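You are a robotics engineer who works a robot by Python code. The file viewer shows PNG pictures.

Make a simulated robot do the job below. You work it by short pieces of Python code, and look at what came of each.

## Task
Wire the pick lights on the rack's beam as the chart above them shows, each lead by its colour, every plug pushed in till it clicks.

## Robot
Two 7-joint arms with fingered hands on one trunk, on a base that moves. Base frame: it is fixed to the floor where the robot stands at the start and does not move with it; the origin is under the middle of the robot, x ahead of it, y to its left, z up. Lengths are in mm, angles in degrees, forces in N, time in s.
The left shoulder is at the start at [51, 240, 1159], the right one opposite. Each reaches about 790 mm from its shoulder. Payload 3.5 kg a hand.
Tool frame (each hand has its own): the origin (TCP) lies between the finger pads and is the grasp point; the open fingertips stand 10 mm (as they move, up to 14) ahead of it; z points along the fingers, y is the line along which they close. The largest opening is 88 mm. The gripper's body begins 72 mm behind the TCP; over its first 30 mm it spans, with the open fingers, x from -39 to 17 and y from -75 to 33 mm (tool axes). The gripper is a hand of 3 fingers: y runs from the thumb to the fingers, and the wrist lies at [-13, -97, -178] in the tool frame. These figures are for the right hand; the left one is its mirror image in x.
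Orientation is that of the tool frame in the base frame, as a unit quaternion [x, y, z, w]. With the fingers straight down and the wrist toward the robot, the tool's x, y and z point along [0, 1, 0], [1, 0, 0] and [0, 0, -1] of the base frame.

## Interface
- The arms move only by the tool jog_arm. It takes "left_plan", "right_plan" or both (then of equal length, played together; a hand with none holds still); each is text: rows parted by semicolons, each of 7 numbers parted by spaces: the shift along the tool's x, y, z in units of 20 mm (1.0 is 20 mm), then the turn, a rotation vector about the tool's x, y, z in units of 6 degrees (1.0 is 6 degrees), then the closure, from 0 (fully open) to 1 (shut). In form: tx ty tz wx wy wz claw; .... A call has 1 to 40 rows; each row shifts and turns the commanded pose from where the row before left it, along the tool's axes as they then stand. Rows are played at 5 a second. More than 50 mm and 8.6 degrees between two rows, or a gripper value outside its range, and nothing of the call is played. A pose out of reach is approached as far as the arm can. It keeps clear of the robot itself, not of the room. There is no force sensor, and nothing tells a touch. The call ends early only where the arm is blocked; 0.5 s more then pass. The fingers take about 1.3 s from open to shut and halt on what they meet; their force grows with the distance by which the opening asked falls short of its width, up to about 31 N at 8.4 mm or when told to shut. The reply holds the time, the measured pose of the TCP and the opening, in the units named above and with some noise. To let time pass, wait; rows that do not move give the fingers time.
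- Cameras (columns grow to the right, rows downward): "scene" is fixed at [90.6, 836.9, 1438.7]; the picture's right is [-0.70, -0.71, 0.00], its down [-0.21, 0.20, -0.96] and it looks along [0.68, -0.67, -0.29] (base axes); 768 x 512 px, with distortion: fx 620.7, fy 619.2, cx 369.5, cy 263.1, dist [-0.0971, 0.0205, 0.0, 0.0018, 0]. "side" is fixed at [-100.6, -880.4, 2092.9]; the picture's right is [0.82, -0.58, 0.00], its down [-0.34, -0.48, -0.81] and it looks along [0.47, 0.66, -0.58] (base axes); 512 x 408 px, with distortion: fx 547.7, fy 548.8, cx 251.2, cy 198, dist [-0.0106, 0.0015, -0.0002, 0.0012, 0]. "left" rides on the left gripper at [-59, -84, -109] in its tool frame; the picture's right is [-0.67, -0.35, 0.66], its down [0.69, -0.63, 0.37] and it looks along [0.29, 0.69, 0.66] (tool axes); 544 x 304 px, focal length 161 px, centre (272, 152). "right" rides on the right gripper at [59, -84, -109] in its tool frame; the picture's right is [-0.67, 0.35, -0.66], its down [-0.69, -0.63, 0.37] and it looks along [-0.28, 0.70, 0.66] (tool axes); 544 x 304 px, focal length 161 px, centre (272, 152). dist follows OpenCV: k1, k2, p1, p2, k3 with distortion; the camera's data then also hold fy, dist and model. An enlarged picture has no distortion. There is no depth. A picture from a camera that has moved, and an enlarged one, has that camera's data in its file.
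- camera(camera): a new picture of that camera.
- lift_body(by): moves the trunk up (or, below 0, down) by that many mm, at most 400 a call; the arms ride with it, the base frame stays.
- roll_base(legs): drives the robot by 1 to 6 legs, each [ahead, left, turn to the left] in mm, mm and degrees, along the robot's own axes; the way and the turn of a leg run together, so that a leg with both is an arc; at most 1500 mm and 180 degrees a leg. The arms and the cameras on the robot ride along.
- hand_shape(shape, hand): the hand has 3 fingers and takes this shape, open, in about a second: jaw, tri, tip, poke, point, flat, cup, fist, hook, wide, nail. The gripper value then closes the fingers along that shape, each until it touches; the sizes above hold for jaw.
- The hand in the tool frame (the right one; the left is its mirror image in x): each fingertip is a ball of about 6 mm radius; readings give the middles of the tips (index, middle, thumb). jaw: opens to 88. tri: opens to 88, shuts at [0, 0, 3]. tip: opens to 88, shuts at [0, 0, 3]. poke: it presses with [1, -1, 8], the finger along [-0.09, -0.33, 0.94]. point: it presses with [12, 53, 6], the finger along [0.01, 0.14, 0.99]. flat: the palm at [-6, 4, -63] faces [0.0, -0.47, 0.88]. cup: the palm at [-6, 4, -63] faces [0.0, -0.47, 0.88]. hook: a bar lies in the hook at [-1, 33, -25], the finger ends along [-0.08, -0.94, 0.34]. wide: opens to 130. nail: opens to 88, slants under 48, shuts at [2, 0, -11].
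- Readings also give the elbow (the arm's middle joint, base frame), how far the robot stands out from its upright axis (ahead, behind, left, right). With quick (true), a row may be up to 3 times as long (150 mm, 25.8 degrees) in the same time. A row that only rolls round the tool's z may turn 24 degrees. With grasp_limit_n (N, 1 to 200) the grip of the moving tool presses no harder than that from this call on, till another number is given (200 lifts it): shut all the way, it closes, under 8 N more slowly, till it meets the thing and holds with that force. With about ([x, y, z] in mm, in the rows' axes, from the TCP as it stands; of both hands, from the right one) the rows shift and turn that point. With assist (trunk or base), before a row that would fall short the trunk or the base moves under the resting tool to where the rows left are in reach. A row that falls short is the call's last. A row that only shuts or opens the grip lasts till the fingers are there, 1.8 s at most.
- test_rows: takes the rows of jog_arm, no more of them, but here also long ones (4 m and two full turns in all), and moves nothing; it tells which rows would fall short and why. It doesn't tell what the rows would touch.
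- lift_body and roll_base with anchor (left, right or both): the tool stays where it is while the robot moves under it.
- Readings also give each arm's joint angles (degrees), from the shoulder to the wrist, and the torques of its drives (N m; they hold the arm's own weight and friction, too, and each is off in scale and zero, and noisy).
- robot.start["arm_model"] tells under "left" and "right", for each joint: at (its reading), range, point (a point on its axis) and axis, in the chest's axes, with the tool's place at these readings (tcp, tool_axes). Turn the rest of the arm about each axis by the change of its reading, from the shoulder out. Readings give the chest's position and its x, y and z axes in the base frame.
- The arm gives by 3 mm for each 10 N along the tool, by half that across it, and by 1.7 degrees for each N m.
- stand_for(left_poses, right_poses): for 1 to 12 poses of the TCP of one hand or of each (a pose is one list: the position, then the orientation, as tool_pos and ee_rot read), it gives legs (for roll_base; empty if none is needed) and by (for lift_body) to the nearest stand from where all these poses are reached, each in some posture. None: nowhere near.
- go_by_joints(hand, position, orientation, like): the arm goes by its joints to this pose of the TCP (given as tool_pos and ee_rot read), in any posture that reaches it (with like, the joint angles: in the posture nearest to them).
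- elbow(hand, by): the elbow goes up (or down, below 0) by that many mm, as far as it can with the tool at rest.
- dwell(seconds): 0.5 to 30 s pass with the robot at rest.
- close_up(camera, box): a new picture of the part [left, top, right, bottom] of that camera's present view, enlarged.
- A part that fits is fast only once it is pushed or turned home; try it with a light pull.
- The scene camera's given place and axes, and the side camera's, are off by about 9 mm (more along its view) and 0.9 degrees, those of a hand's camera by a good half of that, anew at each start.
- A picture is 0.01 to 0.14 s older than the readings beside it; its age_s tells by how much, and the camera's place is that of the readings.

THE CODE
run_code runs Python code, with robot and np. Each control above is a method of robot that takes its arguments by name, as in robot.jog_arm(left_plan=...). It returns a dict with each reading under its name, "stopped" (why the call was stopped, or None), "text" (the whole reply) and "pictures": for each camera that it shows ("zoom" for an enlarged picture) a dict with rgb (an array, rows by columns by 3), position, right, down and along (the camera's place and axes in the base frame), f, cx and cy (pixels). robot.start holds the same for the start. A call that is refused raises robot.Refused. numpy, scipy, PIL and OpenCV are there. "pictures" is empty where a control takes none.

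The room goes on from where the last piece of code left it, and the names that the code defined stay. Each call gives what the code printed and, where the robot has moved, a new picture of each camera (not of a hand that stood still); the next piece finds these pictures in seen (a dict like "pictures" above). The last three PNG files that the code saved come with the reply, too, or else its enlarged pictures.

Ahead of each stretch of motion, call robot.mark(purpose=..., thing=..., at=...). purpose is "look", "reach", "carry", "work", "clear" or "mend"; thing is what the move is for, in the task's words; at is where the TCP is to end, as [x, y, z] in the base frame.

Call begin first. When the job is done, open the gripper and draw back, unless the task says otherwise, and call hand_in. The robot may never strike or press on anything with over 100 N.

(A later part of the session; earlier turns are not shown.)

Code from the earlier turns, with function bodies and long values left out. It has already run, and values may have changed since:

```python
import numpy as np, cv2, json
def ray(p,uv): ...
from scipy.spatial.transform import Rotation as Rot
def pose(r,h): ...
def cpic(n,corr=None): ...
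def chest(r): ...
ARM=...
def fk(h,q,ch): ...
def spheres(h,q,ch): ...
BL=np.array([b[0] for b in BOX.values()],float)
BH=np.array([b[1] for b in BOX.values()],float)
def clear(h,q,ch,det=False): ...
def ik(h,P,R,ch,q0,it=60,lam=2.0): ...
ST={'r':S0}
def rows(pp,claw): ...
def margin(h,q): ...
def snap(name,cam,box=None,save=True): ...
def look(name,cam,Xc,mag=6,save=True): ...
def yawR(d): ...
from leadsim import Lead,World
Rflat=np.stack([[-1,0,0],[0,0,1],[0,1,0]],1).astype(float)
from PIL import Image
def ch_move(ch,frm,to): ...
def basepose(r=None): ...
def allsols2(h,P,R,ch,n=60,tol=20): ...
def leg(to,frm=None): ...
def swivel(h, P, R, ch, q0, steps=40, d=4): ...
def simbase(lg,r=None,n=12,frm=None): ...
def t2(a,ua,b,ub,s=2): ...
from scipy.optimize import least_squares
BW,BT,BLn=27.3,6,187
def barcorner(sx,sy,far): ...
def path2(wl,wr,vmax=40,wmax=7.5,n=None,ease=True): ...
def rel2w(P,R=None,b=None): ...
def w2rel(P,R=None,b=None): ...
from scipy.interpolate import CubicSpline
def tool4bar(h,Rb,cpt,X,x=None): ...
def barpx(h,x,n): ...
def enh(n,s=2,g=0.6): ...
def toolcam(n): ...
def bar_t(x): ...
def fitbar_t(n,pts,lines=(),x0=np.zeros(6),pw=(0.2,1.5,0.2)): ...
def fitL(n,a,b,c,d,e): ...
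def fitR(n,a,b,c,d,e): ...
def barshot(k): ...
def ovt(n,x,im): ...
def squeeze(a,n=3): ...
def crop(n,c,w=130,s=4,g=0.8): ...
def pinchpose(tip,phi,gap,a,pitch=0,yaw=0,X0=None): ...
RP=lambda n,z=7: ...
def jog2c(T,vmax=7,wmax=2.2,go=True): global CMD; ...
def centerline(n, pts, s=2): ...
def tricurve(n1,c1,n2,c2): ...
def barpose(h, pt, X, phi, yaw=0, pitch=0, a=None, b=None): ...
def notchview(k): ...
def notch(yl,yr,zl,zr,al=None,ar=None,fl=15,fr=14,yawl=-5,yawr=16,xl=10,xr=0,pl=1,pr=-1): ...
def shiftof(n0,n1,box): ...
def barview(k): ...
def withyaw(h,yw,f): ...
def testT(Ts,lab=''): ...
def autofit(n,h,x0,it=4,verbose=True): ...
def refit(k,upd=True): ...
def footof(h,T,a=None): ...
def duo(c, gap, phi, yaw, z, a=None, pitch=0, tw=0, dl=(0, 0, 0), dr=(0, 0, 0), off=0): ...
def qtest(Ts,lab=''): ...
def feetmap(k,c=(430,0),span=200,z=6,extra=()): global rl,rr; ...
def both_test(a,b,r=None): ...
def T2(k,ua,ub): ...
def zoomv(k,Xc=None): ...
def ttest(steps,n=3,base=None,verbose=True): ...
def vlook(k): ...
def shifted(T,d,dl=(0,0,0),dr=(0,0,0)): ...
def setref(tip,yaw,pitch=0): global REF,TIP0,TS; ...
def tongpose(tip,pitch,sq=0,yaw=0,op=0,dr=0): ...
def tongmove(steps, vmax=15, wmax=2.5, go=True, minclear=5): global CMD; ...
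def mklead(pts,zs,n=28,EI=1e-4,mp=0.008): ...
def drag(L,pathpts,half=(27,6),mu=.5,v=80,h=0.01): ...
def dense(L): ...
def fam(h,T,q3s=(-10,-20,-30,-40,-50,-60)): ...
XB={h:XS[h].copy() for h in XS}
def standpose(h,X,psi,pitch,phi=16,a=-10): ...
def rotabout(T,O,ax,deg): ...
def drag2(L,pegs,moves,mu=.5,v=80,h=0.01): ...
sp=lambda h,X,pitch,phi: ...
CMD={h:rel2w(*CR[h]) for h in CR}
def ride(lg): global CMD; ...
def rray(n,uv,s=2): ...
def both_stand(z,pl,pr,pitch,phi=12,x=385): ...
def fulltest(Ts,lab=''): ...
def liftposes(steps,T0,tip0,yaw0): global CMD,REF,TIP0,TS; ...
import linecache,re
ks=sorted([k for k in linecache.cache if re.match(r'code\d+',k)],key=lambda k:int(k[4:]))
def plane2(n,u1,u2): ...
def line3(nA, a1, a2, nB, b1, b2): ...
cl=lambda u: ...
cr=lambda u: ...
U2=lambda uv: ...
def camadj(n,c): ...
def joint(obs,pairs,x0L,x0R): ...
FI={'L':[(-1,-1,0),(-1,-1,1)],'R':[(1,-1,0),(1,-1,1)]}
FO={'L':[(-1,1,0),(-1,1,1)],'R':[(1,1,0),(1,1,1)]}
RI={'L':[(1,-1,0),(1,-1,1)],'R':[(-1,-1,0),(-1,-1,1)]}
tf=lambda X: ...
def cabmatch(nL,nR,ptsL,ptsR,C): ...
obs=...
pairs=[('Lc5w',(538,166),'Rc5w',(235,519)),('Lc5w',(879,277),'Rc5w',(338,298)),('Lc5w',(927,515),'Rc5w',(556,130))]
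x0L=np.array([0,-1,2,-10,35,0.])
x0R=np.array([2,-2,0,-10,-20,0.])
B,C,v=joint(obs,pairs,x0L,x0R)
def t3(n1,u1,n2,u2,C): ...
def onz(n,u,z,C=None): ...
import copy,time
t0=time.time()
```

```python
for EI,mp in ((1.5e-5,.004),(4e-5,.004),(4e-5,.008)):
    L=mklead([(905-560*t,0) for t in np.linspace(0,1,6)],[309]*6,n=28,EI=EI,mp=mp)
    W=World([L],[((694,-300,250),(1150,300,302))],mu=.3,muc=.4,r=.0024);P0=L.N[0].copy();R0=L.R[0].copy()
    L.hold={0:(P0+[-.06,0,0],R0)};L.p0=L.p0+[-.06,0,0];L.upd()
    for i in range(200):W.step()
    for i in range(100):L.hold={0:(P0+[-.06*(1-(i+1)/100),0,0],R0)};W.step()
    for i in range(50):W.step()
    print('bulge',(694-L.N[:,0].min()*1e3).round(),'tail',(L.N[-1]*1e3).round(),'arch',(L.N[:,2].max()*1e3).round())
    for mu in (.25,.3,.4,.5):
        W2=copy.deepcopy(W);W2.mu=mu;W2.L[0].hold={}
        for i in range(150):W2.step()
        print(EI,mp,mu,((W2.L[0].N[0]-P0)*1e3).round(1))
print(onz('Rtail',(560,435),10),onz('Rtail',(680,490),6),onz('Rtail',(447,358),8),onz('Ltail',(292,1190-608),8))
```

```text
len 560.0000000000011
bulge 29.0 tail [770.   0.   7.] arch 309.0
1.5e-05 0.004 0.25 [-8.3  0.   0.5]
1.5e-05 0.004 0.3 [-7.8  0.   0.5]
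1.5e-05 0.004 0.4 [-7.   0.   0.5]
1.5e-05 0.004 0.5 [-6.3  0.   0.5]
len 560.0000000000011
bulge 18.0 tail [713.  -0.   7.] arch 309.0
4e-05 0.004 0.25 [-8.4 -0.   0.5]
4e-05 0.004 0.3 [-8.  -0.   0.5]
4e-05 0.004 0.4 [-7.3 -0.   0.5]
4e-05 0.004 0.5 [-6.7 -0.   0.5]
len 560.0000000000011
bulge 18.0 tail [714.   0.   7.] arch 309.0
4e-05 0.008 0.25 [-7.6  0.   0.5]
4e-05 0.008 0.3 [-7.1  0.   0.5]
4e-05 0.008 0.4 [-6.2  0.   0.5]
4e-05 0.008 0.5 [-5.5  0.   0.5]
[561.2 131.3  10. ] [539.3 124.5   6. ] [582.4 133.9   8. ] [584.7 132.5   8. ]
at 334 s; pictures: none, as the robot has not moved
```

```python
XB['left']=np.array([3.3,-0.6,2.5,-6,39.3,2.]);XB['right']=np.array([2.5,-1,0.5,-6,-16.5,0.5])
def flatbar(h,O,a=6,tilt=0,yaw=0,x=None):
    # O: grip origin of the bar (24 mm from its near end); tilt: far end up
    x=(XB[h] if x is None else x).copy()
    if a is not None:x[3]=a
    Rb=yawR(yaw)@Rot.from_euler('x',tilt,degrees=True).as_matrix()@Rflat
    return tool4bar(h,Rb,np.zeros(3),O,x)
r=ST['r'];ch0=chest(r);b0=basepose()
TL=flatbar('left',(348.5,604,820.5));TR=flatbar('right',(436.5,605,820.5))
for bs in ((138,64,62),(150,-20,65),(170,-70,75),(200,-100,85),(150,-100,70),(230,-60,90),(100,-60,60)):
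    c=ch_move(ch0,b0,bs);print(bs)
    for h,T in (('left',TL),('right',TR)):
        S=[q for q in swivel(h,*T,c,[50,15,-30,90,20,70,-50],15,6) if q[5]>0]
        S=[q for q in S if 10<q[1]<45]
        if S:
            for tg in (15,30):
                q=min(S,key=lambda q:abs(q[1]-tg));print('   ',h,q.round(),round(margin(h,q)),clear(h,q,c,True),w2rel(fk(h,q,c)[2][3],b=np.array(bs)).round())
print(ARM['left']['rng'])
snap('S_b','side',[40,180,160,276])
```

```text
(138, 64, 62)
    left [ 34.  14. -26. 127.  66.  31. -88.] 17 (40, 20, 'bench') [221. 281. 570.]
    left [  44.   31.  -38.  128.   73.   55. -100.] 16 (40, 20, 'bench') [281. 348. 604.]
    right [ 47.  17. -16. 111. -11.  18.  27.] 33 (45, 20, 'bench') [ 290. -287.  590.]
    right [ 52.  30. -27. 111.  40.  24. -19.] 33 (45, 20, 'bench') [ 320. -340.  620.]
(150, -20, 65)
    left [ 43.  14. -15. 115.  58.  23. -65.] 29 (40, 20, 'bench') [267. 274. 580.]
    left [ 48.  30. -27. 116.  72.  42. -81.] 28 (40, 20, 'bench') [305. 339. 611.]
    right [ 57.  15. -15.  95.  -7.  23.  20.] 38 (45, 20, 'bench') [ 339. -260.  611.]
    right [ 64.  30. -32.  95.  43.  32. -24.] 49 (45, 20, 'bench') [ 373. -322.  650.]
(170, -70, 75)
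    left [ 57.  14. -22.  98.  50.  27. -51.] 37 (40, 20, 'bench') [336. 254. 608.]
    left [ 65.  30. -39.  99.  70.  47. -69.] 45 (40, 20, 'bench') [380. 311. 651.]
    right [ 55.  16.  -5.  95. -14.  23.  24.] 39 (45, 20, 'bench') [ 330. -277.  608.]
    right [ 57.  30. -19.  95.  34.  28. -16.] 49 (45, 20, 'bench') [ 349. -335.  636.]
(200, -100, 85)
    left [ 70.  15. -34.  83.  48.  36. -43.] 38 (40, 20, 'bench') [392. 230. 649.]
    left [ 86.  30. -62.  84.  73.  62. -61.] 53 (40, 20, 'bench') [448. 274. 723.]
    right [50. 20.  3. 99. -9. 21. 21.] 43 (45, 20, 'bench') [ 308. -306.  603.]
    right [ 50.  31.  -7.  99.  30.  24. -13.] 45 (45, 20, 'bench') [ 315. -353.  623.]
(150, -100, 70)
    left [ 57.  15. -15.  96.  43.  25. -43.] 38 (40, 20, 'bench') [339. 261. 611.]
    left [ 62.  30. -31.  96.  66.  43. -63.] 48 (40, 20, 'bench') [371. 319. 646.]
    right [ 65.  15.  -9.  79. -12.  30.  20.] 38 (45, 20, 'bench') [ 376. -250.  638.]
    right [ 71.  30. -30.  80.  36.  37. -15.] 53 (45, 20, 'bench') [ 402. -311.  675.]
(230, -60, 90)
    left [ 69.  16. -41.  90.  56.  37. -51.] 39 (40, 20, 'bench') [386. 234. 644.]
    left [ 88.  30. -68.  91.  76.  67. -66.] 53 (40, 20, 'bench') [452. 271. 730.]
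    right [ 39.  20.   6. 114.  -2.  15.  15.] 30 (45, 20, 'bench') [ 251. -319.  585.]
    right [ 38.  30.  -1. 114.  40.  20. -25.] 30 (45, 20, 'bench') [ 255. -365.  603.]
(100, -60, 60)
    left [ 48.  15. -11. 107.  54.  25. -61.] 37 (40, 20, 'bench') [297. 275. 591.]
    left [ 52.  30. -23. 107.  70.  43. -77.] 37 (40, 20, 'bench') [326. 337. 622.]
    right [ 71.  14. -18.  74.  -7.  35.  19.] 37 (45, 20, 'bench') [ 396. -238.  655.]
    right [ 79.  30. -44.  74.  39.  45. -14.] 53 (45, 20, 'bench') [ 430. -292.  704.]
[[ -66.  170.]
 [ -23.  147.]
 [-147.  147.]
 [   2.  144.]
 [-164.  164.]
 [-164.  164.]
 [-172.  172.]]
at 334 s; pictures: S_b.png
```

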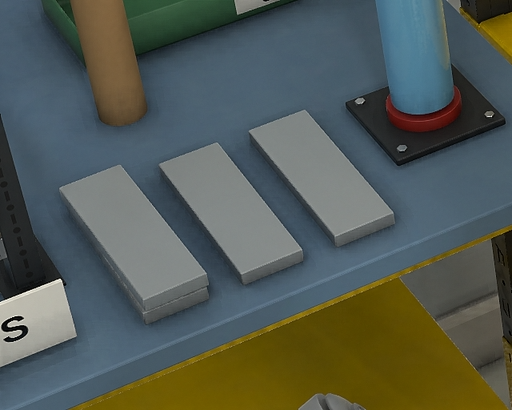

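```python
def barpts(h,P,R,x=None):
    O,G=bar_t(XB[h] if x is None else x);return P+(O+np.array([[sx*BW,sy*BT,z] for sx in (1,-1) for sy in (1,-1) for z in (163,)]+[[BW,0,70],[-BW,0,70]])@G.T)@R.T,R@G
def ptclear(X):
    D=np.maximum(BL[None]-X[:,None],X[:,None]-BH[None]);return (np.linalg.norm(np.maximum(D,0),axis=2)+np.minimum(D.max(2),0)).min()
BS=(150,-80,70);chB=ch_move(ch0,b0,BS)
# (a) part and draw back
def tp(h,d,rot=(0,0,0),T=None):
    P,R=w2rel(*(T or CMD)[h]);return rel2w(P+d,Rot.from_rotvec(rot,degrees=True).as_matrix()@R)
Gy=yawR(-14);ey=Gy[:,1]
A=[{'left':tp('left',Gy@[0,3,13]),'right':tp('right',Gy@[0,-6,8])},
   {'left':tp('left',Gy@[-25,35,22]),'right':tp('right',Gy@[-25,-50,16])},
   {'left':tp('left',Gy@[-130,45,45]),'right':tp('right',Gy@[-130,-75,40],ey*6)},
   {'left':tp('left',Gy@[-255,50,90],[0,0,-8]),'right':tp('right',Gy@[-255,-110,90],ey*10+[0,0,25])}]
fulltest(A)
for T in A:print([(w2rel(T[h][0]).round(),round(ptclear(barpts(h,*T[h])[0])),(barpts(h,*T[h])[1][2]).round(2)) for h in T])
```

```text
right hand would fall short: row 4 (row 4: joint 4 at its end (1 is at the shoulder); short by 51.0 mm and 9.0 degrees; the last pose is in reach with the trunk moved by 50.0 mm; with assist the robot looks for a place from which the rows are in reach) left fingertips at the last pose, as now bent (base frame): [[589.0, 271.0, 563.0], [578.0, 275.0, 552.0], [574.0, 257.0, 569.0]] right fingertips at the last pose, as now bent (base frame): [[583.0, 4.0, 560.0], [573.0, -2.0, 550.0], [566.0, 14.0
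   1 True [ 60.   6. -22.  75. 155.  71. -82.] [ 49.  14. -24.  89. 136.  87. -58.] (20, 12, 'shelf') (37, 12, 'shelf') 44
   2 True [ 55.  11. -22.  85. 157.  75. -85.] [ 42.  19. -23. 101. 137.  90. -61.] (19, 12, 'shelf') (37, 12, 'shelf') 120
   3 True [ 40.  18. -26. 113. 150.  89. -88.] [ 31.  23. -28. 124. 128. 112. -70.] (31, 15, 'shelf') (28, 15, 'shelf') 154
   4 False [ 24.  29. -27. 141. 151.  98. -94.] [ 31.  23. -28. 124. 128. 112. -70.] (129, 5, 'bench') (28, 15, 'shelf') 174
[(array([713., -15., 488.]), 18, array([-0.1, -0.3, -0.9])), (array([ 685., -117.,  479.]), 30, array([ 0.5, -0.4, -0.8]))]
[(array([696.,  22., 497.]), 27, array([-0.1, -0.3, -0.9])), (array([ 650., -154.,  487.]), 38, array([ 0.5, -0.4, -0.8]))]
[(array([597.,  57., 520.]), 51, array([-0.1, -0.3, -0.9])), (array([ 542., -153.,  511.]), 58, array([ 0.4, -0.4, -0.8]))]
[(array([477.,  93., 565.]), 140, array([-0.1, -0.3, -0.9])), (array([ 412., -157.,  561.]), 153, array([ 0.4, -0.4, -0.8]))]
at 334 s; pictures: scene, side
```

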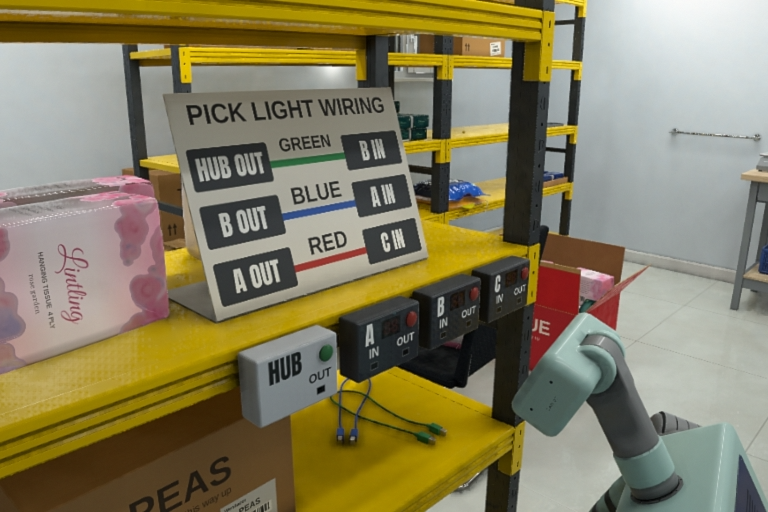

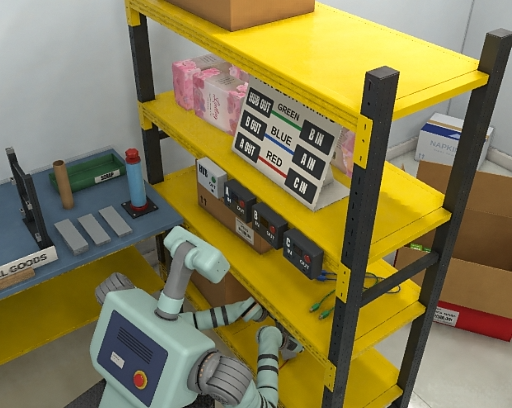

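```python
robot.mark(purpose='clear',thing='bars, off the red lead on the bottom shelf',at=[float(v) for v in A[2]['left'][0]])
A=[{'left':tp('left',Gy@[-2,2,12]),'right':tp('right',Gy@[0,-8,7])},
   {'left':tp('left',Gy@[-28,35,22]),'right':tp('right',Gy@[-28,-50,15])},
   {'left':tp('left',Gy@[-130,55,42]),'right':tp('right',Gy@[-120,-70,32],ey*6)}]
r=jog2c(A,vmax=14,wmax=3)
if r:
    look('Lc6z','left',np.array([925,182,310.]),5,save=False);look('Rc6z','right',np.array([925,182,310.]),5,save=False)
    Image.fromarray(np.vstack([enh('Lc6z',g=0.8),enh('Rc6z',g=0.8)])).save('c.png');barview('c6')
```

```text
14 rows; room (17, 15, 'shelf', 'L', 10) hand-hand 35 margin 8 qL [ 39.  19. -24. 113. 152.  88. -88.] qR [ 32.  22. -28. 121. 129. 109. -69.]
t 337.8 stopped None | left [704.5 272.8 516.7] open 9.1 q [39.6, 19.0, -24.4, 112.5, 152.6, 88.6, -88.4] elbow [307.0, 413.7, 581.1] clear (29, 15, 'shelf')
t 337.8 stopped None | right [705.7  45.5 507.8] open 11.1 q [31.0, 23.3, -27.6, 122.9, 129.3, 110.2, -69.2] elbow [416.0, -207.8, 578.7] clear (26, 15, 'shelf')
   err left [ 1.1 -2.7  0.1] [ 0.5  0.4 -0.2] [[-4.5, 9.6, 3.4], [10.0, 9.7, 2.7], [-0.2, -12.5, 1.6]] [6.69, 1.52, 2.27, 3.83, -0.17, -0.32, 0.08]
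   err right [-6.8 -5.9  4.6] [0.2 0.3 0. ] [[5.9, 9.8, 4.1], [-7.8, 11.7, 2.8], [0.0, -10.6, 1.7]] [6.94, 1.62, 1.93, 3.76, -0.53, -0.59, 0.06]
at 338 s; pictures: scene, right, left, side, c.png, a.png, b.png
```

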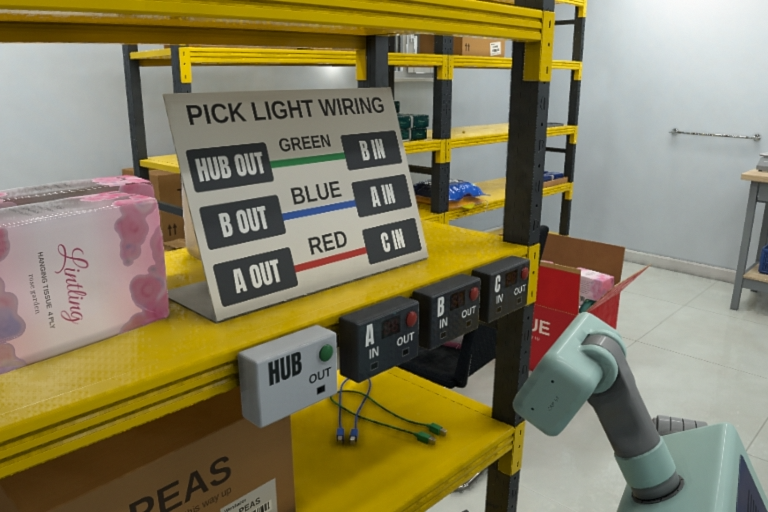

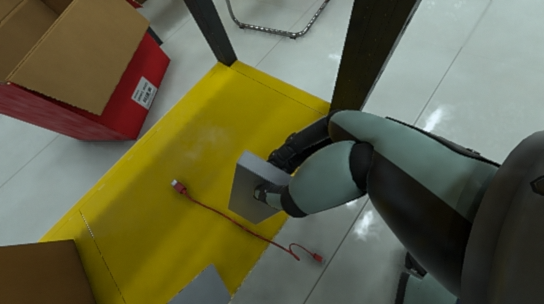

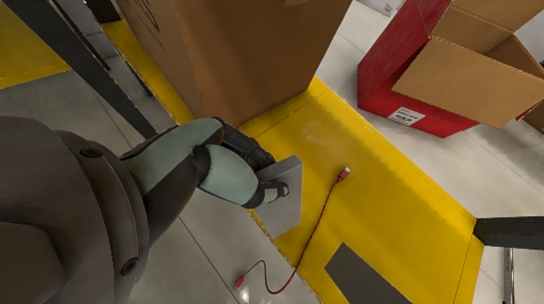

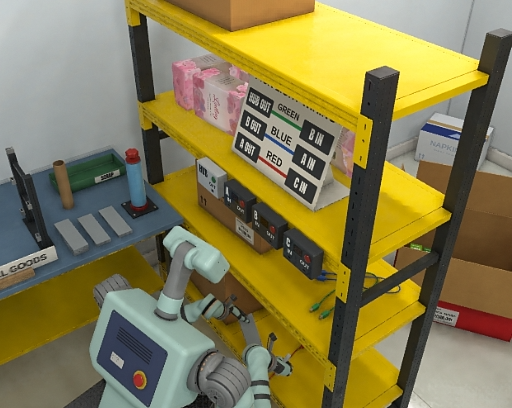

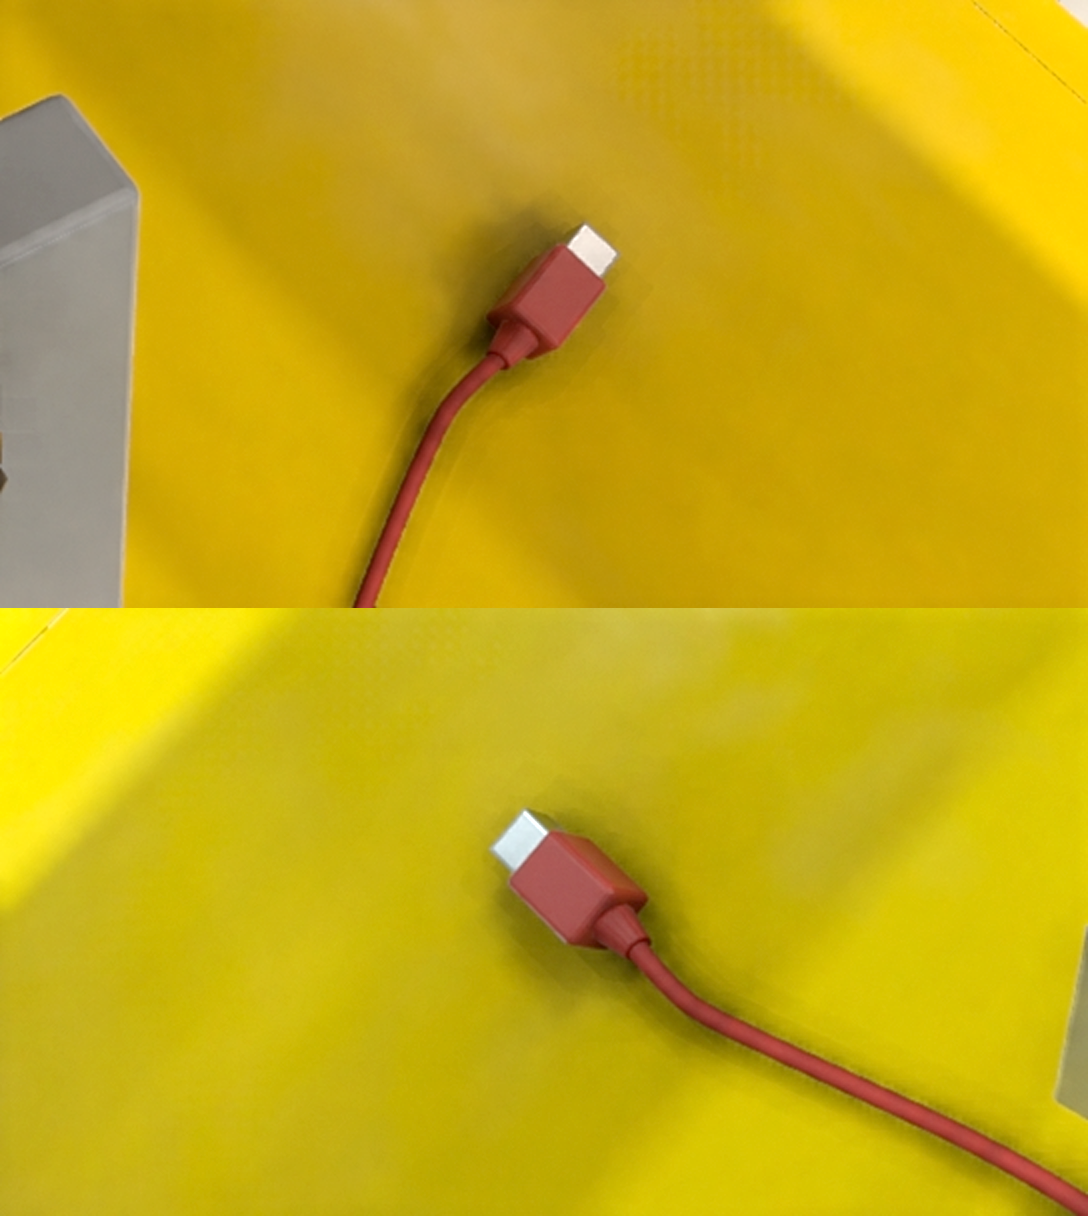

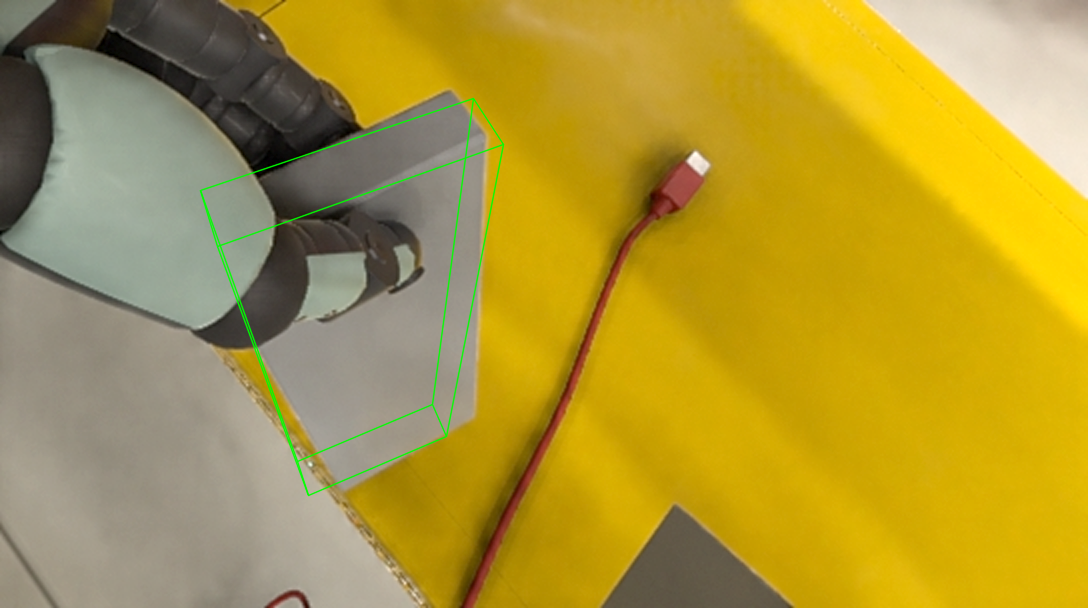

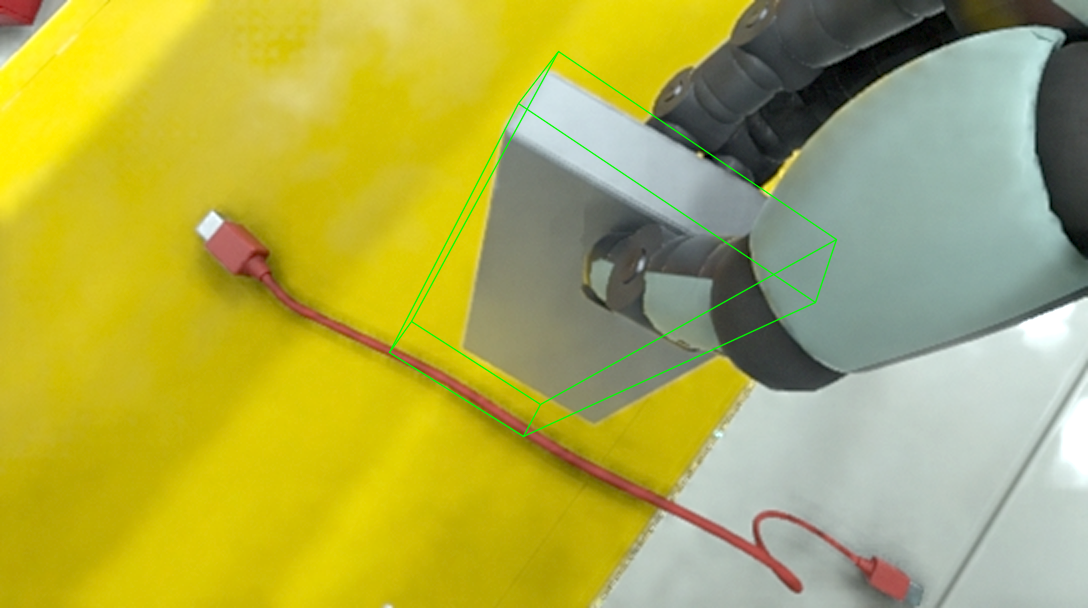

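```python
for n,a,b in [('nose l',(586,224),(492,241)),('nose r',(618,255),(527,203)),('body fl',(561,246),(511,273)),('body fr',(605,285),(553,224)),('cone tip',(498,359),(640,339))]:print(n,t2('Lc6z',a,'Rc6z',b))
snap('Lc6w','left',save=False);snap('Rc6w','right',save=False)
print('tail plug',t2('Lc6w',(480,564),'Rc6w',(636,516)))
XB['left']=fitbar_t('Lc6',[(FO['L'][0],(450,89)),(FI['L'][0],(486,137)),(FI['L'][1],(475,418)),(RI['L'][1],(346,488))],[(*RI['L'],(260,353))],x0=XB['left'])
XB['right']=fitbar_t('Rc6',[(FO['R'][0],(552,71)),(FI['R'][0],(505,133)),(FI['R'][1],(463,345)),(RI['R'][1],(595,425))],[(*RI['R'],(718,356))],x0=XB['right'])
```

```text
nose l (array([958.4, 185.7, 301.1]), [1.4, 1.4])
nose r (array([959.1, 174.3, 300.4]), [1.6, 1.6])
body fl (array([946.7, 186.8, 302.1]), [1.3, 1.3])
body fr (array([947.2, 172.4, 302.6]), [1.5, 1.5])
cone tip (array([911.9, 178.1, 295.3]), [1.6, 1.6])
tail plug (array([564.1, 126.2,  -1.2]), [1.9, 1.9])
Lc6 [ 4.4 -0.7  1.8 -6.8 34.2 -1.5] res [ 0.8  0.8 -0.7 -0.7  0.6 -0.5 -0.6  0.4  0. ]
Rc6 [ -0.7  -0.5   0.7 -11.  -22.6  -1. ] res [-2.   1.   1.3 -1.6 -0.   0.6 -0.3 -1.3  1.8]
at 338 s; pictures: none, as the robot has not moved
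```

```python
RED1=np.array([947,179.6,306.])
r=ST['r'];ch0=chest(r);b0=basepose();BS=(150,-80,70);lg=leg(BS);print(lg);simbase(lg)
for t in np.linspace(0,1,7):
    th=np.radians(lg[2]*t);d=np.array(lg[:2])*t
    if abs(th)>1e-4:d=np.array([[np.sin(th),-(1-np.cos(th))],[1-np.cos(th),np.sin(th)]])/th@d
    p=b0[:2]+(yawR(b0[2])@np.array([*d,0]))[:2];bb=np.array([*p,b0[2]+lg[2]*t])
    print(bb.round(),[round(ptclear(barpts(h,*rel2w(*w2rel(*pose(r,h)),b=bb))[0])) for h in ('left','right')])
def optswing(h,q0,q1,ch,b,wg=25):
    u=np.linspace(0,1,17);sg=1 if h=='left' else -1;rng=ARM[h]['rng']
    def QQ(x): return CubicSpline([0,1/3,2/3,1],np.vstack([q0,x[:7],x[7:],q1]),bc_type='natural')(u)
    def f(x):
        Qs=QQ(x);e=list(np.diff(Qs,axis=0).ravel()*0.25);Ps=[]
        for i,q in enumerate(Qs):
            P,R,pts,_=fk(h,q,ch);X,Rb=barpts(h,P,R);Ps.append(P);wr=w2rel(pts[5],b=b);Xr=w2rel(X.mean(0),b=b);Pr=w2rel(P,b=b)
            lane=w2rel(np.array([392,604,820.]),b=b)[1]*i/16
            e+=[max(0,min(60,25+(16-i)*12)-ptclear(X))*0.6,max(0,60-clear(h,q,ch))*0.3,max(0,40-sg*(Xr[1]-lane))*0.3,max(0,60-sg*(Pr[1]-lane))*0.3,max(0,330-wr[0])*0.3,Rb[2,0]*wg,max(0,35-q[5])*1.0,max(0,20-q[1])*0.7,max(0,q[1]-45)*0.3]
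            e+=list(np.maximum(0,18-np.minimum(q-rng[:,0],rng[:,1]-q))*0.7)
        return np.array(e+list(np.diff(Ps,axis=0).ravel()*0.08))
    s=least_squares(f,np.concatenate([q0+(q1-q0)/3,q0+(q1-q0)*2/3]),max_nfev=40);return QQ(s.x)
chB=ch_move(ch0,b0,BS);SW={}
for h,O in (('left',(335,560,872)),('right',(445,560,872))):
    T=flatbar(h,O,a=4)
    S=[q for q in swivel(h,*T,chB,[60,30,-30,90,40,50,-40],15,5) if q[5]>0];q1=min(S,key=lambda q:abs(q[1]-32))
    QQ=optswing(h,np.array(r[h+'_joint angles']),q1,chB,np.array(BS,float));SW[h]=[w2rel(*fk(h,q,chB)[:2],b=np.array(BS,float)) for q in QQ]
    for q in QQ[::2]:
        P,R=fk(h,q,chB)[:2];X,Rb=barpts(h,P,R);print(h,q.round(),w2rel(P,b=np.array(BS,float)).round(),'tip',X[:4].mean(0).round(),'g',(-Rb[2]).round(2),round(ptclear(X)),clear(h,q,chB,True))
```

```text
[-91.0, -119.8, 55.9]
end [150. -80.] 70.0 {'left': (29, 15, 'shelf'), 'right': (26, 15, 'shelf')}
[138.  64.  14.] [48, 43]
[130.  40.  23.] [58, 43]
[126.  16.  33.] [70, 49]
[126. -10.  42.] [115, 67]
[130. -34.  51.] [175, 103]
[138. -58.  61.] [157, 161]
[150. -80.  70.] [137, 161]
Traceback (most recent call last):
  File "code264", line 23, in <module>
    S=[q for q in swivel(h,*T,chB,[60,30,-30,90,40,50,-40],15,5) if q[5]>0];q1=min(S,key=lambda q:abs(q[1]-32))
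                                                                               ~~~^^^^^^^^^^^^^^^^^^^^^^^^^^^^^
ValueError: min() iterable argument is empty
at 338 s; pictures: none, as the robot has not moved
```

```python
for h,O in (('left',(335,560,872)),('right',(445,560,872))):
    T=flatbar(h,O,a=4);S=[]
    for q in allsols2(h,*T,chB,20):
        if q[5]>0:S+=[x for x in swivel(h,*T,chB,q,10,5) if x[5]>0 and x[4]>-20]
    q1=min(S,key=lambda q:abs(q[1]-34)+max(0,-q[4]))
    QQ=optswing(h,np.array(r[h+'_joint angles']),q1,chB,np.array(BS,float));SW[h]=[w2rel(*fk(h,q,chB)[:2],b=np.array(BS,float)) for q in QQ]
    for q in QQ[::2]:
        P,R=fk(h,q,chB)[:2];X,Rb=barpts(h,P,R);print(h,q.round(),w2rel(P,b=np.array(BS,float)).round(),'tip',X[:4].mean(0).round(),'g',(-Rb[2]).round(2),round(ptclear(X)),clear(h,q,chB,True))
```

```text
left [ 40.  19. -24. 112. 153.  89. -88.] [599.  65. 520.] tip [355. 479. 365.] g [0.2 0.3 0.9] 138 (132, 15, 'bench')
left [ 33.  19. -27. 110. 146.  75. -99.] [579.  82. 472.] tip [292. 493. 304.] g [0.1 0.  1. ] 120 (189, 19, 'bench')
left [  27.   23.  -31.  107.  136.   62. -101.] [558. 103. 439.] tip [234. 520. 275.] g [ 0.  -0.2  1. ] 98 (199, 19, 'benchlow')
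left [ 23.  31. -37. 106. 120.  49. -86.] [536. 124. 431.] tip [204. 549. 283.] g [-0.  -0.5  0.9] 74 (209, 19, 'benchlow')
left [ 23.  45. -45. 107.  98.  39. -57.] [502. 132. 438.] tip [217. 540. 305.] g [ 0.  -0.6  0.8] 81 (234, 19, 'benchlow')
left [ 26.  55. -51. 108.  80.  33. -34.] [483. 131. 458.] tip [240. 521. 332.] g [ 0.  -0.7  0.7] 95 (239, 19, 'bench')
left [ 35.  56. -51. 111.  75.  35. -36.] [534. 103. 532.] tip [301. 583. 439.] g [-0.  -0.8  0.5] 121 (172, 19, 'bench')
left [ 48.  48. -45. 114.  81.  42. -64.] [618.  59. 687.] tip [359. 680. 665.] g [-0.1 -1.   0.1] 17 (98, 19, 'bench')
left [  64.   35.  -36.  117.   94.   53. -104.] [659.  42. 872.] tip [335. 720. 901.] g [ 0.1 -1.  -0.2] 81 (93, 20, 'bench')
right [ 31.  23. -28. 123. 129. 110. -69.] [ 547. -155.  511.] tip [454. 453. 364.] g [-0.3  0.3  0.9] 161 (138, 4, 'shelf')
right [  53.   26.  -39.  106.   96.  109. -111.] [ 665. -163.  616.] tip [641. 552. 507.] g [-0.2 -0.7  0.7] 67 (108, 5, 'shelf')
right [  69.   29.  -47.   95.   68.  106. -142.] [ 704. -150.  773.] tip [692. 566. 802.] g [ 0.1 -1.  -0.2] 41 (75, 5, 'shelf')
right [  75.   31.  -49.   92.   50.   98. -151.] [ 675. -115.  870.] tip [616. 519. 977.] g [ 0.  -0.8 -0.7] 75 (64, 5, 'shelf')
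right [  70.   32.  -45.   98.   43.   85. -135.] [640. -91. 893.] tip [ 564.  506. 1018.] g [-0.1 -0.7 -0.8] 80 (60, 5, 'shelf')
right [  62.   32.  -38.  107.   42.   69. -105.] [617. -80. 896.] tip [ 532.  532. 1019.] g [-0.1 -0.7 -0.7] 107 (63, 5, 'shelf')
right [ 58.  33. -31. 110.  41.  52. -71.] [616. -66. 895.] tip [ 486.  581. 1008.] g [-0.  -0.7 -0.7] 98 (64, 5, 'shelf')
right [ 59.  33. -25. 107.  39.  35. -36.] [646. -54. 885.] tip [447. 649. 973.] g [ 0.  -0.8 -0.5] 51 (57, 5, 'shelf')
right [ 62.  34. -19. 101.  35.  18.  -0.] [699. -60. 872.] tip [447. 718. 913.] g [-0.1 -1.  -0.2] 26 (46, 5, 'shelf')
at 338 s; pictures: none, as the robot has not moved
```

```python
BS=np.array([140,-165,70.]);chB=ch_move(ch0,b0,BS)
def barT(h,O,gam,e,a=None):
    x=XB[h].copy()
    if a is not None:x[3]=a
    return tool4bar(h,yawR(gam)@Rot.from_euler('x',e-90,degrees=True).as_matrix()@Rflat,np.zeros(3),O,x)
for h in ('left','right'):
    P,R=rel2w(*w2rel(*pose(r,h)),b=BS);X,Rb=barpts(h,P,R);print(h,P.round(),Rb.round(2).tolist())
def swingtest(WL,WR,verbose=3):
    cv=lambda W:[rel2w(*w2rel(*w,b=BS)) for w in W]
    a,b=path2([pose(r,'left')]+cv(WL),[pose(r,'right')]+cv(WR),30,6);print(len(a)-1,'rows')
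    t=robot.test_rows(left_plan=rows(a,1),right_plan=rows(b,1))['text'];print('OK' if 'fall short' not in t else t[:400])
    q={h:np.array(r[h+'_joint angles']) for h in ('left','right')}
    for i in range(len(a)):
        o=[];XX=[]
        for h,pp in (('left',a),('right',b)):
            T=rel2w(*w2rel(*pp[i]),b=BS);q[h],ok=ik(h,*T,chB,q[h]);x=XB[h].copy();x[3]=-7+12*i/len(a);X,Rb=barpts(h,*T,x);XX.append(X)
            o+=['' if ok else 'X',q[h].round().astype(int),'gx%.2f'%Rb[2,0],'b%d'%ptclear(X),'a%d'%clear(h,q[h],chB)]
        C1,r1=spheres('left',q['left'],chB);C2,r2=spheres('right',q['right'],chB);hh=(np.linalg.norm(C1[:,None]-C2[None],axis=2)-r1[:,None]-r2[None]).min()
        if i%verbose==0 or i==len(a)-1:print(i,*o,'hh',round(hh),'bb',round(np.linalg.norm(XX[0][:,None]-XX[1][None],axis=2).min()))
WL=[barT('left',(275,450,640),45,15,-5),barT('left',(290,440,790),22,52,0),barT('left',(320,450,875),6,82,3),barT('left',(340,550,872),0,90,4)]
WR=[barT('right',(490,380,630),-85,10,-8),barT('right',(490,400,780),-45,48,-2),barT('right',(465,440,872),-14,80,2),barT('right',(442,550,872),0,90,4)]
swingtest(WL,WR)
```

```text
left [285. 421. 517.] [[-0.75, -0.55, 0.36], [-0.63, 0.76, -0.15], [-0.19, -0.34, -0.92]]
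right [474. 295. 508.] [[0.4, 0.9, -0.17], [0.85, -0.3, 0.43], [0.34, -0.31, -0.89]]
31 rows
OK
0  [ 40  19 -24 112 153  88 -88] gx-0.19 b218 a216  [ 31  23 -27 123 130 109 -69] gx0.34 b241 a128 hh 166 bb 72
3  [ 47  21 -29 114 140 105 -94] gx-0.14 b199 a185  [ 43  27 -30 121 126 127 -87] gx0.28 b235 a121 hh 117 bb 112
6  [  59   25  -38  115  121  131 -107] gx-0.06 b190 a158  [  62   35  -37  116  122  150 -111] gx0.14 b238 a60 hh 55 bb 178
9  [  68   23  -43  113   88  162 -139] gx0.00 b177 a155  [  80   43  -51  114  124  162 -124] gx0.01 b208 a21 hh 4 bb 225
12  [  70   24  -45  118   82  157 -148] gx-0.03 b138 a163  [  83   47  -55  121  121  156 -127] gx0.06 b174 a7 hh -14 bb 231
15  [  74   27  -50  122   81  151 -152] gx-0.03 b98 a176  [  82   51  -54  128  121  141 -129] gx0.06 b149 a-5 hh -21 bb 228
18  [  79   33  -55  126   85  144 -152] gx-0.01 b44 a190  [  80   56  -52  132  127  120 -126] gx0.00 b104 a-19 hh -14 bb 219
21  [  86   40  -62  129   90  134 -144] gx-0.02 b26 a193  [  77   62  -49  133  130   95 -112] gx0.03 b72 a-26 hh 7 bb 191
24  [  93   47  -69  128   95  120 -131] gx-0.02 b19 a173  [ 75  66 -48 129 126  71 -95] gx0.03 b37 a-18 hh 30 bb 149
27  [  97   52  -76  123   96  106 -115] gx-0.00 b50 a167  [ 74  62 -46 116 106  50 -68] gx0.00 b39 a-34 hh 51 bb 103
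30  [102  54 -82 104  96  91 -89] gx0.00 b62 a114  [ 84  49 -52  85  67  45 -25] gx0.00 b24 a3 hh 54 bb 54
31  [102  54 -82 101  95  89 -85] gx0.00 b62 a102  [ 87  47 -54  80  62  48 -20] gx-0.00 b30 a13 hh 54 bb 47
at 338 s; pictures: scene, side
```

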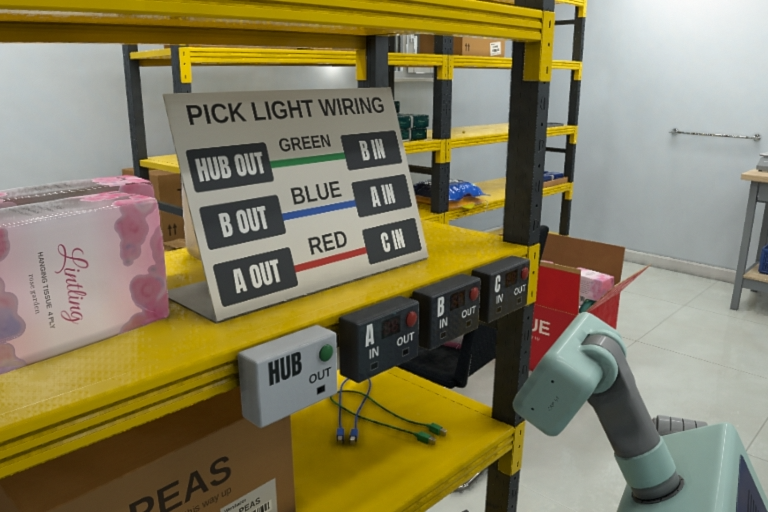

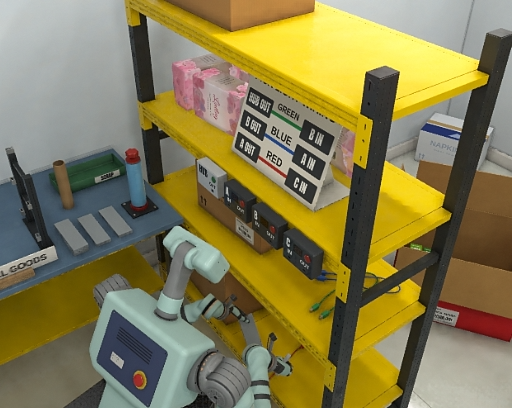

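```python
BS=np.array([110,-165,68.]);chB=ch_move(ch0,b0,BS)
def rb(h,O,gam,e,a): return barT(h,rel2w(O,b=BS),gam+BS[2]-90,e,a)
for name,WL,WR in [('low',[rb('left',(600,120,500),55,15,-5),rb('left',(600,140,540),28,55,0),rb('left',(600,120,680),18,85,3),barT('left',(305,440,850),0,92,4),barT('left',(340,550,872),0,90,4)],
                   [rb('right',(570,-170,500),-60,15,-8),rb('right',(580,-170,540),-25,55,-2),rb('right',(600,-140,680),0,85,2),barT('right',(460,435,850),-6,92,4),barT('right',(442,550,872),0,90,4)])]:
    swingtest(WL,WR)
```

```text
37 rows
OK
0  [ 40  19 -24 112 153  88 -88] gx-0.19 b226 a218  [ 31  23 -27 123 130 109 -69] gx0.34 b251 a149 hh 166 bb 72
3  [ 40  21 -28 112 143  92 -91] gx-0.14 b199 a213  [ 35  27 -31 120 127 115 -79] gx0.30 b243 a138 hh 140 bb 136
6  [ 41  24 -34 111 129  98 -96] gx-0.06 b163 a206  [ 41  31 -36 117 123 123 -94] gx0.18 b214 a130 hh 103 bb 234
9  [ 41  25 -39 109 116  99 -99] gx-0.01 b133 a205  [  47   34  -43  115  118  130 -109] gx0.01 b177 a110 hh 69 bb 292
12  [ 39  30 -45 109 107  89 -92] gx-0.05 b108 a207  [  45   37  -50  115  110  118 -105] gx0.05 b145 a99 hh 69 bb 309
15  [ 38  36 -49 108  97  81 -85] gx-0.04 b109 a206  [ 45  41 -56 114 101 107 -99] gx0.06 b137 a80 hh 85 bb 317
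18  [ 39  41 -52 107  85  76 -79] gx-0.01 b135 a205  [ 45  47 -62 113  90  99 -94] gx0.01 b130 a55 hh 118 bb 315
21  [ 40  43 -52 107  71  75 -76] gx-0.02 b146 a200  [ 47  52 -66 111  78  92 -83] gx0.03 b135 a27 hh 145 bb 293
24  [ 43  48 -51 111  62  73 -76] gx-0.01 b32 a203  [ 52  58 -67 112  67  88 -74] gx0.02 b148 a-1 hh 163 bb 250
27  [ 48  46 -47 120  70  68 -88] gx-0.01 b19 a211  [ 60  63 -66 114  65  82 -66] gx0.01 b100 a-21 hh 145 bb 197
30  [  57   40  -44  123   82   63 -103] gx-0.01 b30 a217  [ 74  68 -65 114  73  73 -55] gx0.01 b54 a-18 hh 105 bb 136
33  [  65   38  -42  116   88   61 -104] gx-0.00 b57 a186  [ 86  64 -67 101  73  65 -39] gx0.00 b55 a7 hh 84 bb 94
36  [ 75  38 -42 101  91  56 -91] gx0.00 b63 a113  [ 97  52 -71  79  69  60 -21] gx-0.00 b27 a42 hh 57 bb 53
37  [ 76  38 -42  98  90  56 -89] gx0.00 b62 a102  [ 98  50 -72  75  67  60 -19] gx-0.00 b30 a50 hh 54 bb 47
at 338 s; pictures: scene, side
```

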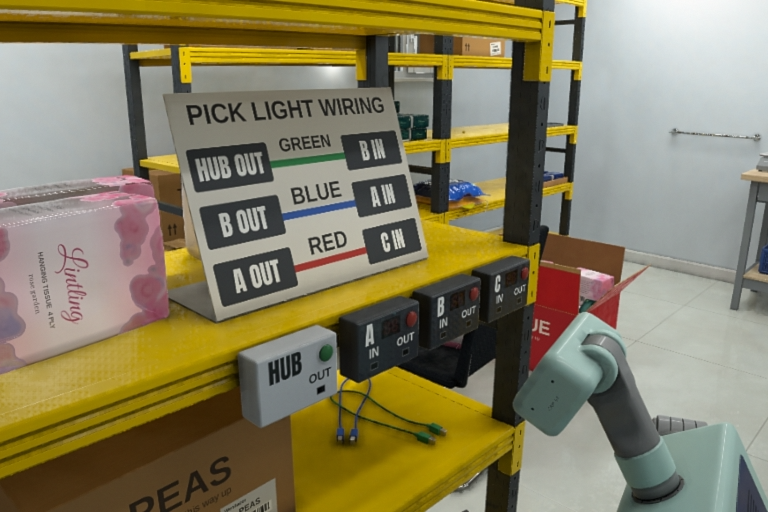

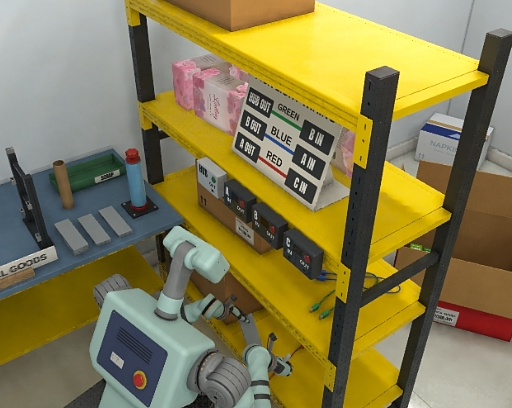

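```python
for bs in ((20,-130,63),(40,-150,68)):
    BS=np.array(bs,float);chB=ch_move(ch0,b0,BS)
    WL=[rb('left',(580,110,500),52,15,-5),rb('left',(560,115,540),26,55,0),barT('left',(235,395,680),-3,85,3),barT('left',(295,415,850),0,92,4),barT('left',(340,550,872),0,90,4)]
    WR=[rb('right',(570,-160,500),-58,15,-8),rb('right',(590,-150,540),-20,55,-2),barT('right',(430,380,680),-16,85,2),barT('right',(445,420,850),-5,92,4),barT('right',(442,550,872),0,90,4)]
    swingtest(WL,WR)
```

```text
38 rows
OK
0  [ 40  19 -24 112 153  88 -88] gx-0.19 b214 a199  [ 31  23 -27 123 130 109 -69] gx0.34 b246 a232 hh 166 bb 72
3  [ 39  21 -29 113 143  91 -91] gx-0.15 b192 a198  [ 35  26 -31 120 127 115 -79] gx0.30 b256 a218 hh 136 bb 128
6  [ 39  24 -35 114 129  97 -96] gx-0.07 b160 a197  [ 41  30 -37 118 123 122 -94] gx0.19 b269 a206 hh 94 bb 214
9  [  39   25  -41  113  115   99 -100] gx-0.01 b136 a203  [  47   33  -43  115  118  128 -109] gx0.02 b239 a187 hh 60 bb 264
12  [ 36  29 -47 113 104  90 -94] gx-0.04 b119 a212  [  46   36  -49  115  112  116 -105] gx0.05 b205 a176 hh 57 bb 274
15  [ 35  34 -51 112  93  83 -88] gx-0.04 b122 a219  [ 45  40 -56 114 104 104 -98] gx0.06 b190 a158 hh 67 bb 274
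18  [ 35  39 -55 111  81  78 -83] gx-0.01 b143 a222  [ 46  45 -61 112  95  94 -92] gx0.03 b193 a135 hh 92 bb 265
21  [ 37  36 -55 109  66  79 -86] gx-0.01 b159 a229  [ 49  51 -66 109  84  85 -78] gx0.03 b195 a108 hh 94 bb 232
24  [ 42  32 -54 111  58  76 -93] gx-0.01 b63 a245  [ 55  57 -68 106  71  80 -62] gx0.04 b150 a80 hh 90 bb 184
27  [  48   29  -51  118   65   69 -104] gx-0.01 b55 a247  [ 64  62 -69 101  59  78 -47] gx0.00 b69 a61 hh 105 bb 153
30  [  56   24  -46  121   77   64 -117] gx-0.01 b53 a242  [ 73  69 -67 107  64  72 -39] gx0.01 b50 a46 hh 91 bb 121
33  [  64   24  -42  115   83   62 -117] gx-0.00 b59 a211  [ 82  70 -66 102  64  67 -26] gx0.00 b57 a57 hh 82 bb 91
36  [  72   27  -39  101   87   58 -105] gx0.00 b63 a137  [ 94  59 -70  81  61  62 -11] gx-0.00 b31 a83 hh 63 bb 60
38  [ 76  28 -39  94  87  57 -98] gx0.00 b62 a102  [ 99  51 -73  68  57  63  -3] gx-0.00 b30 a105 hh 54 bb 47
37 rows
OK
0  [ 40  19 -24 112 153  88 -88] gx-0.19 b211 a205  [ 31  23 -27 123 130 109 -69] gx0.34 b237 a220 hh 166 bb 72
3  [ 39  21 -29 113 143  92 -91] gx-0.15 b191 a206  [ 35  26 -31 120 127 115 -79] gx0.30 b245 a209 hh 135 bb 129
6  [ 40  24 -35 114 128  97 -96] gx-0.07 b164 a205  [ 42  30 -37 117 122 122 -94] gx0.18 b261 a196 hh 93 bb 217
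9  [  39   25  -41  113  114   98 -100] gx-0.01 b141 a212  [  47   33  -43  115  118  128 -109] gx0.02 b255 a177 hh 60 bb 265
12  [ 36  30 -47 113 103  89 -93] gx-0.05 b125 a222  [  46   36  -50  114  112  115 -105] gx0.05 b225 a166 hh 57 bb 273
15  [ 35  35 -52 112  91  82 -87] gx-0.04 b130 a230  [ 45  40 -57 114 104 103 -98] gx0.06 b214 a148 hh 68 bb 270
18  [ 35  39 -55 110  78  78 -82] gx-0.01 b154 a233  [ 46  46 -62 112  94  93 -91] gx0.02 b212 a122 hh 93 bb 262
21  [ 40  35 -56 109  65  77 -85] gx-0.02 b140 a238  [ 49  52 -66 109  82  85 -77] gx0.03 b200 a91 hh 89 bb 217
24  [ 48  32 -56 108  59  72 -89] gx-0.01 b55 a247  [ 55  60 -67 106  69  81 -62] gx0.03 b124 a60 hh 90 bb 169
27  [  54   27  -51  115   71   65 -103] gx-0.01 b53 a245  [ 63  67 -66 105  61  79 -49] gx0.01 b63 a39 hh 101 bb 144
30  [  62   24  -46  116   81   61 -113] gx-0.01 b59 a237  [ 72  75 -64 110  67  72 -40] gx0.01 b45 a39 hh 86 bb 110
33  [  70   24  -43  107   85   59 -109] gx-0.00 b60 a193  [ 82  73 -64 101  66  67 -26] gx0.00 b57 a52 hh 79 bb 84
36  [ 79  26 -42  90  86  55 -93] gx0.00 b63 a114  [ 94  59 -69  76  61  62 -10] gx-0.00 b28 a84 hh 57 bb 52
37  [ 81  26 -42  87  86  55 -91] gx0.00 b62 a102  [ 96  56 -70  72  59  62  -7] gx-0.00 b30 a92 hh 54 bb 47
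at 338 s; pictures: scene, side
```

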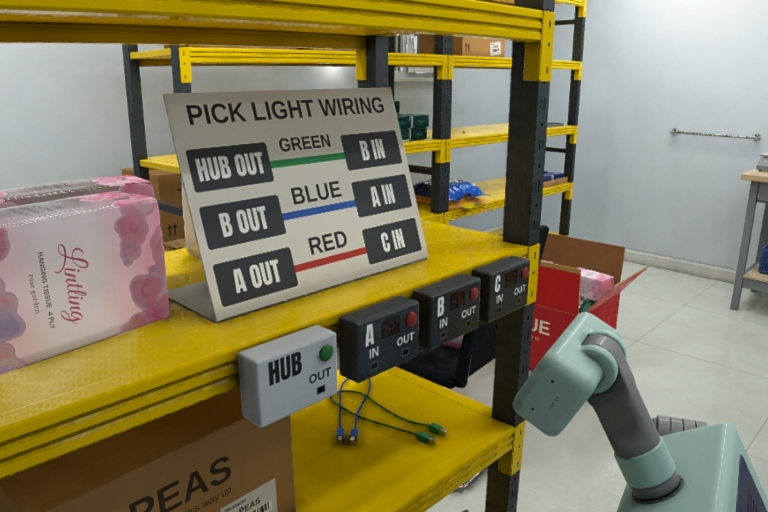

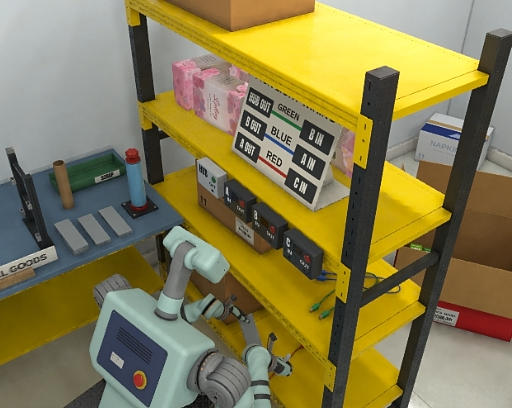

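```python
BS=np.array([10,-130,63.]);lg=leg(BS);print(lg);simbase(lg)
robot.mark(purpose='mend',thing='bars, back to their stacks on the bench',at=[float(v) for v in flatbar('left',(310,480,885),a=5)[0]])
r=ride([lg])
BS=basepose();chB=chest(r)
WL=[rb('left',(580,110,500),52,15,-5),rb('left',(560,115,540),26,55,0),barT('left',(235,395,680),-3,85,3),barT('left',(290,410,855),0,92,5),barT('left',(325,480,885),0,90,5)]
WR=[rb('right',(570,-160,500),-58,15,-8),rb('right',(590,-150,540),-20,55,-2),barT('right',(425,380,680),-16,85,2),barT('right',(440,415,855),-5,92,5),barT('right',(442,480,885),0,90,5)]
CMD={h:pose(r,h) for h in ('left','right')}
swingtest(WL,WR,5)
```

```text
[-227.7, -74.3, 48.9]
end [  10. -130.] 63.0 {'left': (29, 15, 'shelf'), 'right': (26, 15, 'shelf')}
t 340.7 stopped None | left [224.1 437.  517.2] open 8.6 q [39.6, 19.1, -24.5, 112.5, 152.3, 88.5, -88.4] elbow [-140.5, 232.0, 581.7] clear (197, 19, 'bench')
t 340.7 stopped None | right [396.  288.7 507.9] open 10.5 q [30.9, 23.3, -27.6, 123.0, 129.3, 110.2, -69.2] elbow [400.3, -96.8, 580.2] clear (243, 5, 'post')
[  13.2 -124.6   63. ]
[array([-1.4, -2.9,  0.6]), array([ -2.3, -11.2,   4.7])]
36 rows
OK
0  [ 40  19 -25 112 152  88 -88] gx-0.20 b210 a198  [ 31  23 -27 123 130 109 -69] gx0.34 b244 a242 hh 166 bb 71
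5  [ 40  23 -33 113 134  95 -94] gx-0.10 b168 a195  [ 39  29 -34 118 125 120 -89] gx0.23 b264 a216 hh 108 bb 185
10  [ 39  26 -42 112 113  95 -98] gx-0.02 b121 a199  [  48   34  -45  114  117  125 -109] gx0.01 b234 a191 hh 57 bb 270
15  [ 36  34 -50 111  95  82 -88] gx-0.04 b114 a209  [ 46  40 -56 113 105 103 -98] gx0.06 b197 a166 hh 66 bb 274
20  [ 36  36 -55 109  71  78 -83] gx-0.01 b179 a224  [ 48  49 -64 109  88  87 -83] gx0.01 b199 a125 hh 97 bb 247
25  [ 45  30 -54 110  57  74 -95] gx-0.01 b54 a247  [ 58  59 -68 104  67  78 -56] gx0.03 b114 a80 hh 90 bb 166
30  [  56   24  -46  119   75   63 -115] gx-0.01 b50 a241  [ 72  70 -66 106  63  73 -38] gx0.01 b53 a54 hh 94 bb 123
35  [  70   23  -39  108   88   59 -114] gx-0.00 b77 a181  [ 90  67 -68  92  62  63 -14] gx0.00 b65 a79 hh 71 bb 67
36  [  71   23  -39  106   88   59 -113] gx-0.00 b77 a172  [ 92  65 -69  89  61  62 -11] gx0.00 b56 a83 hh 68 bb 62
at 341 s; pictures: scene, right, left, side
```

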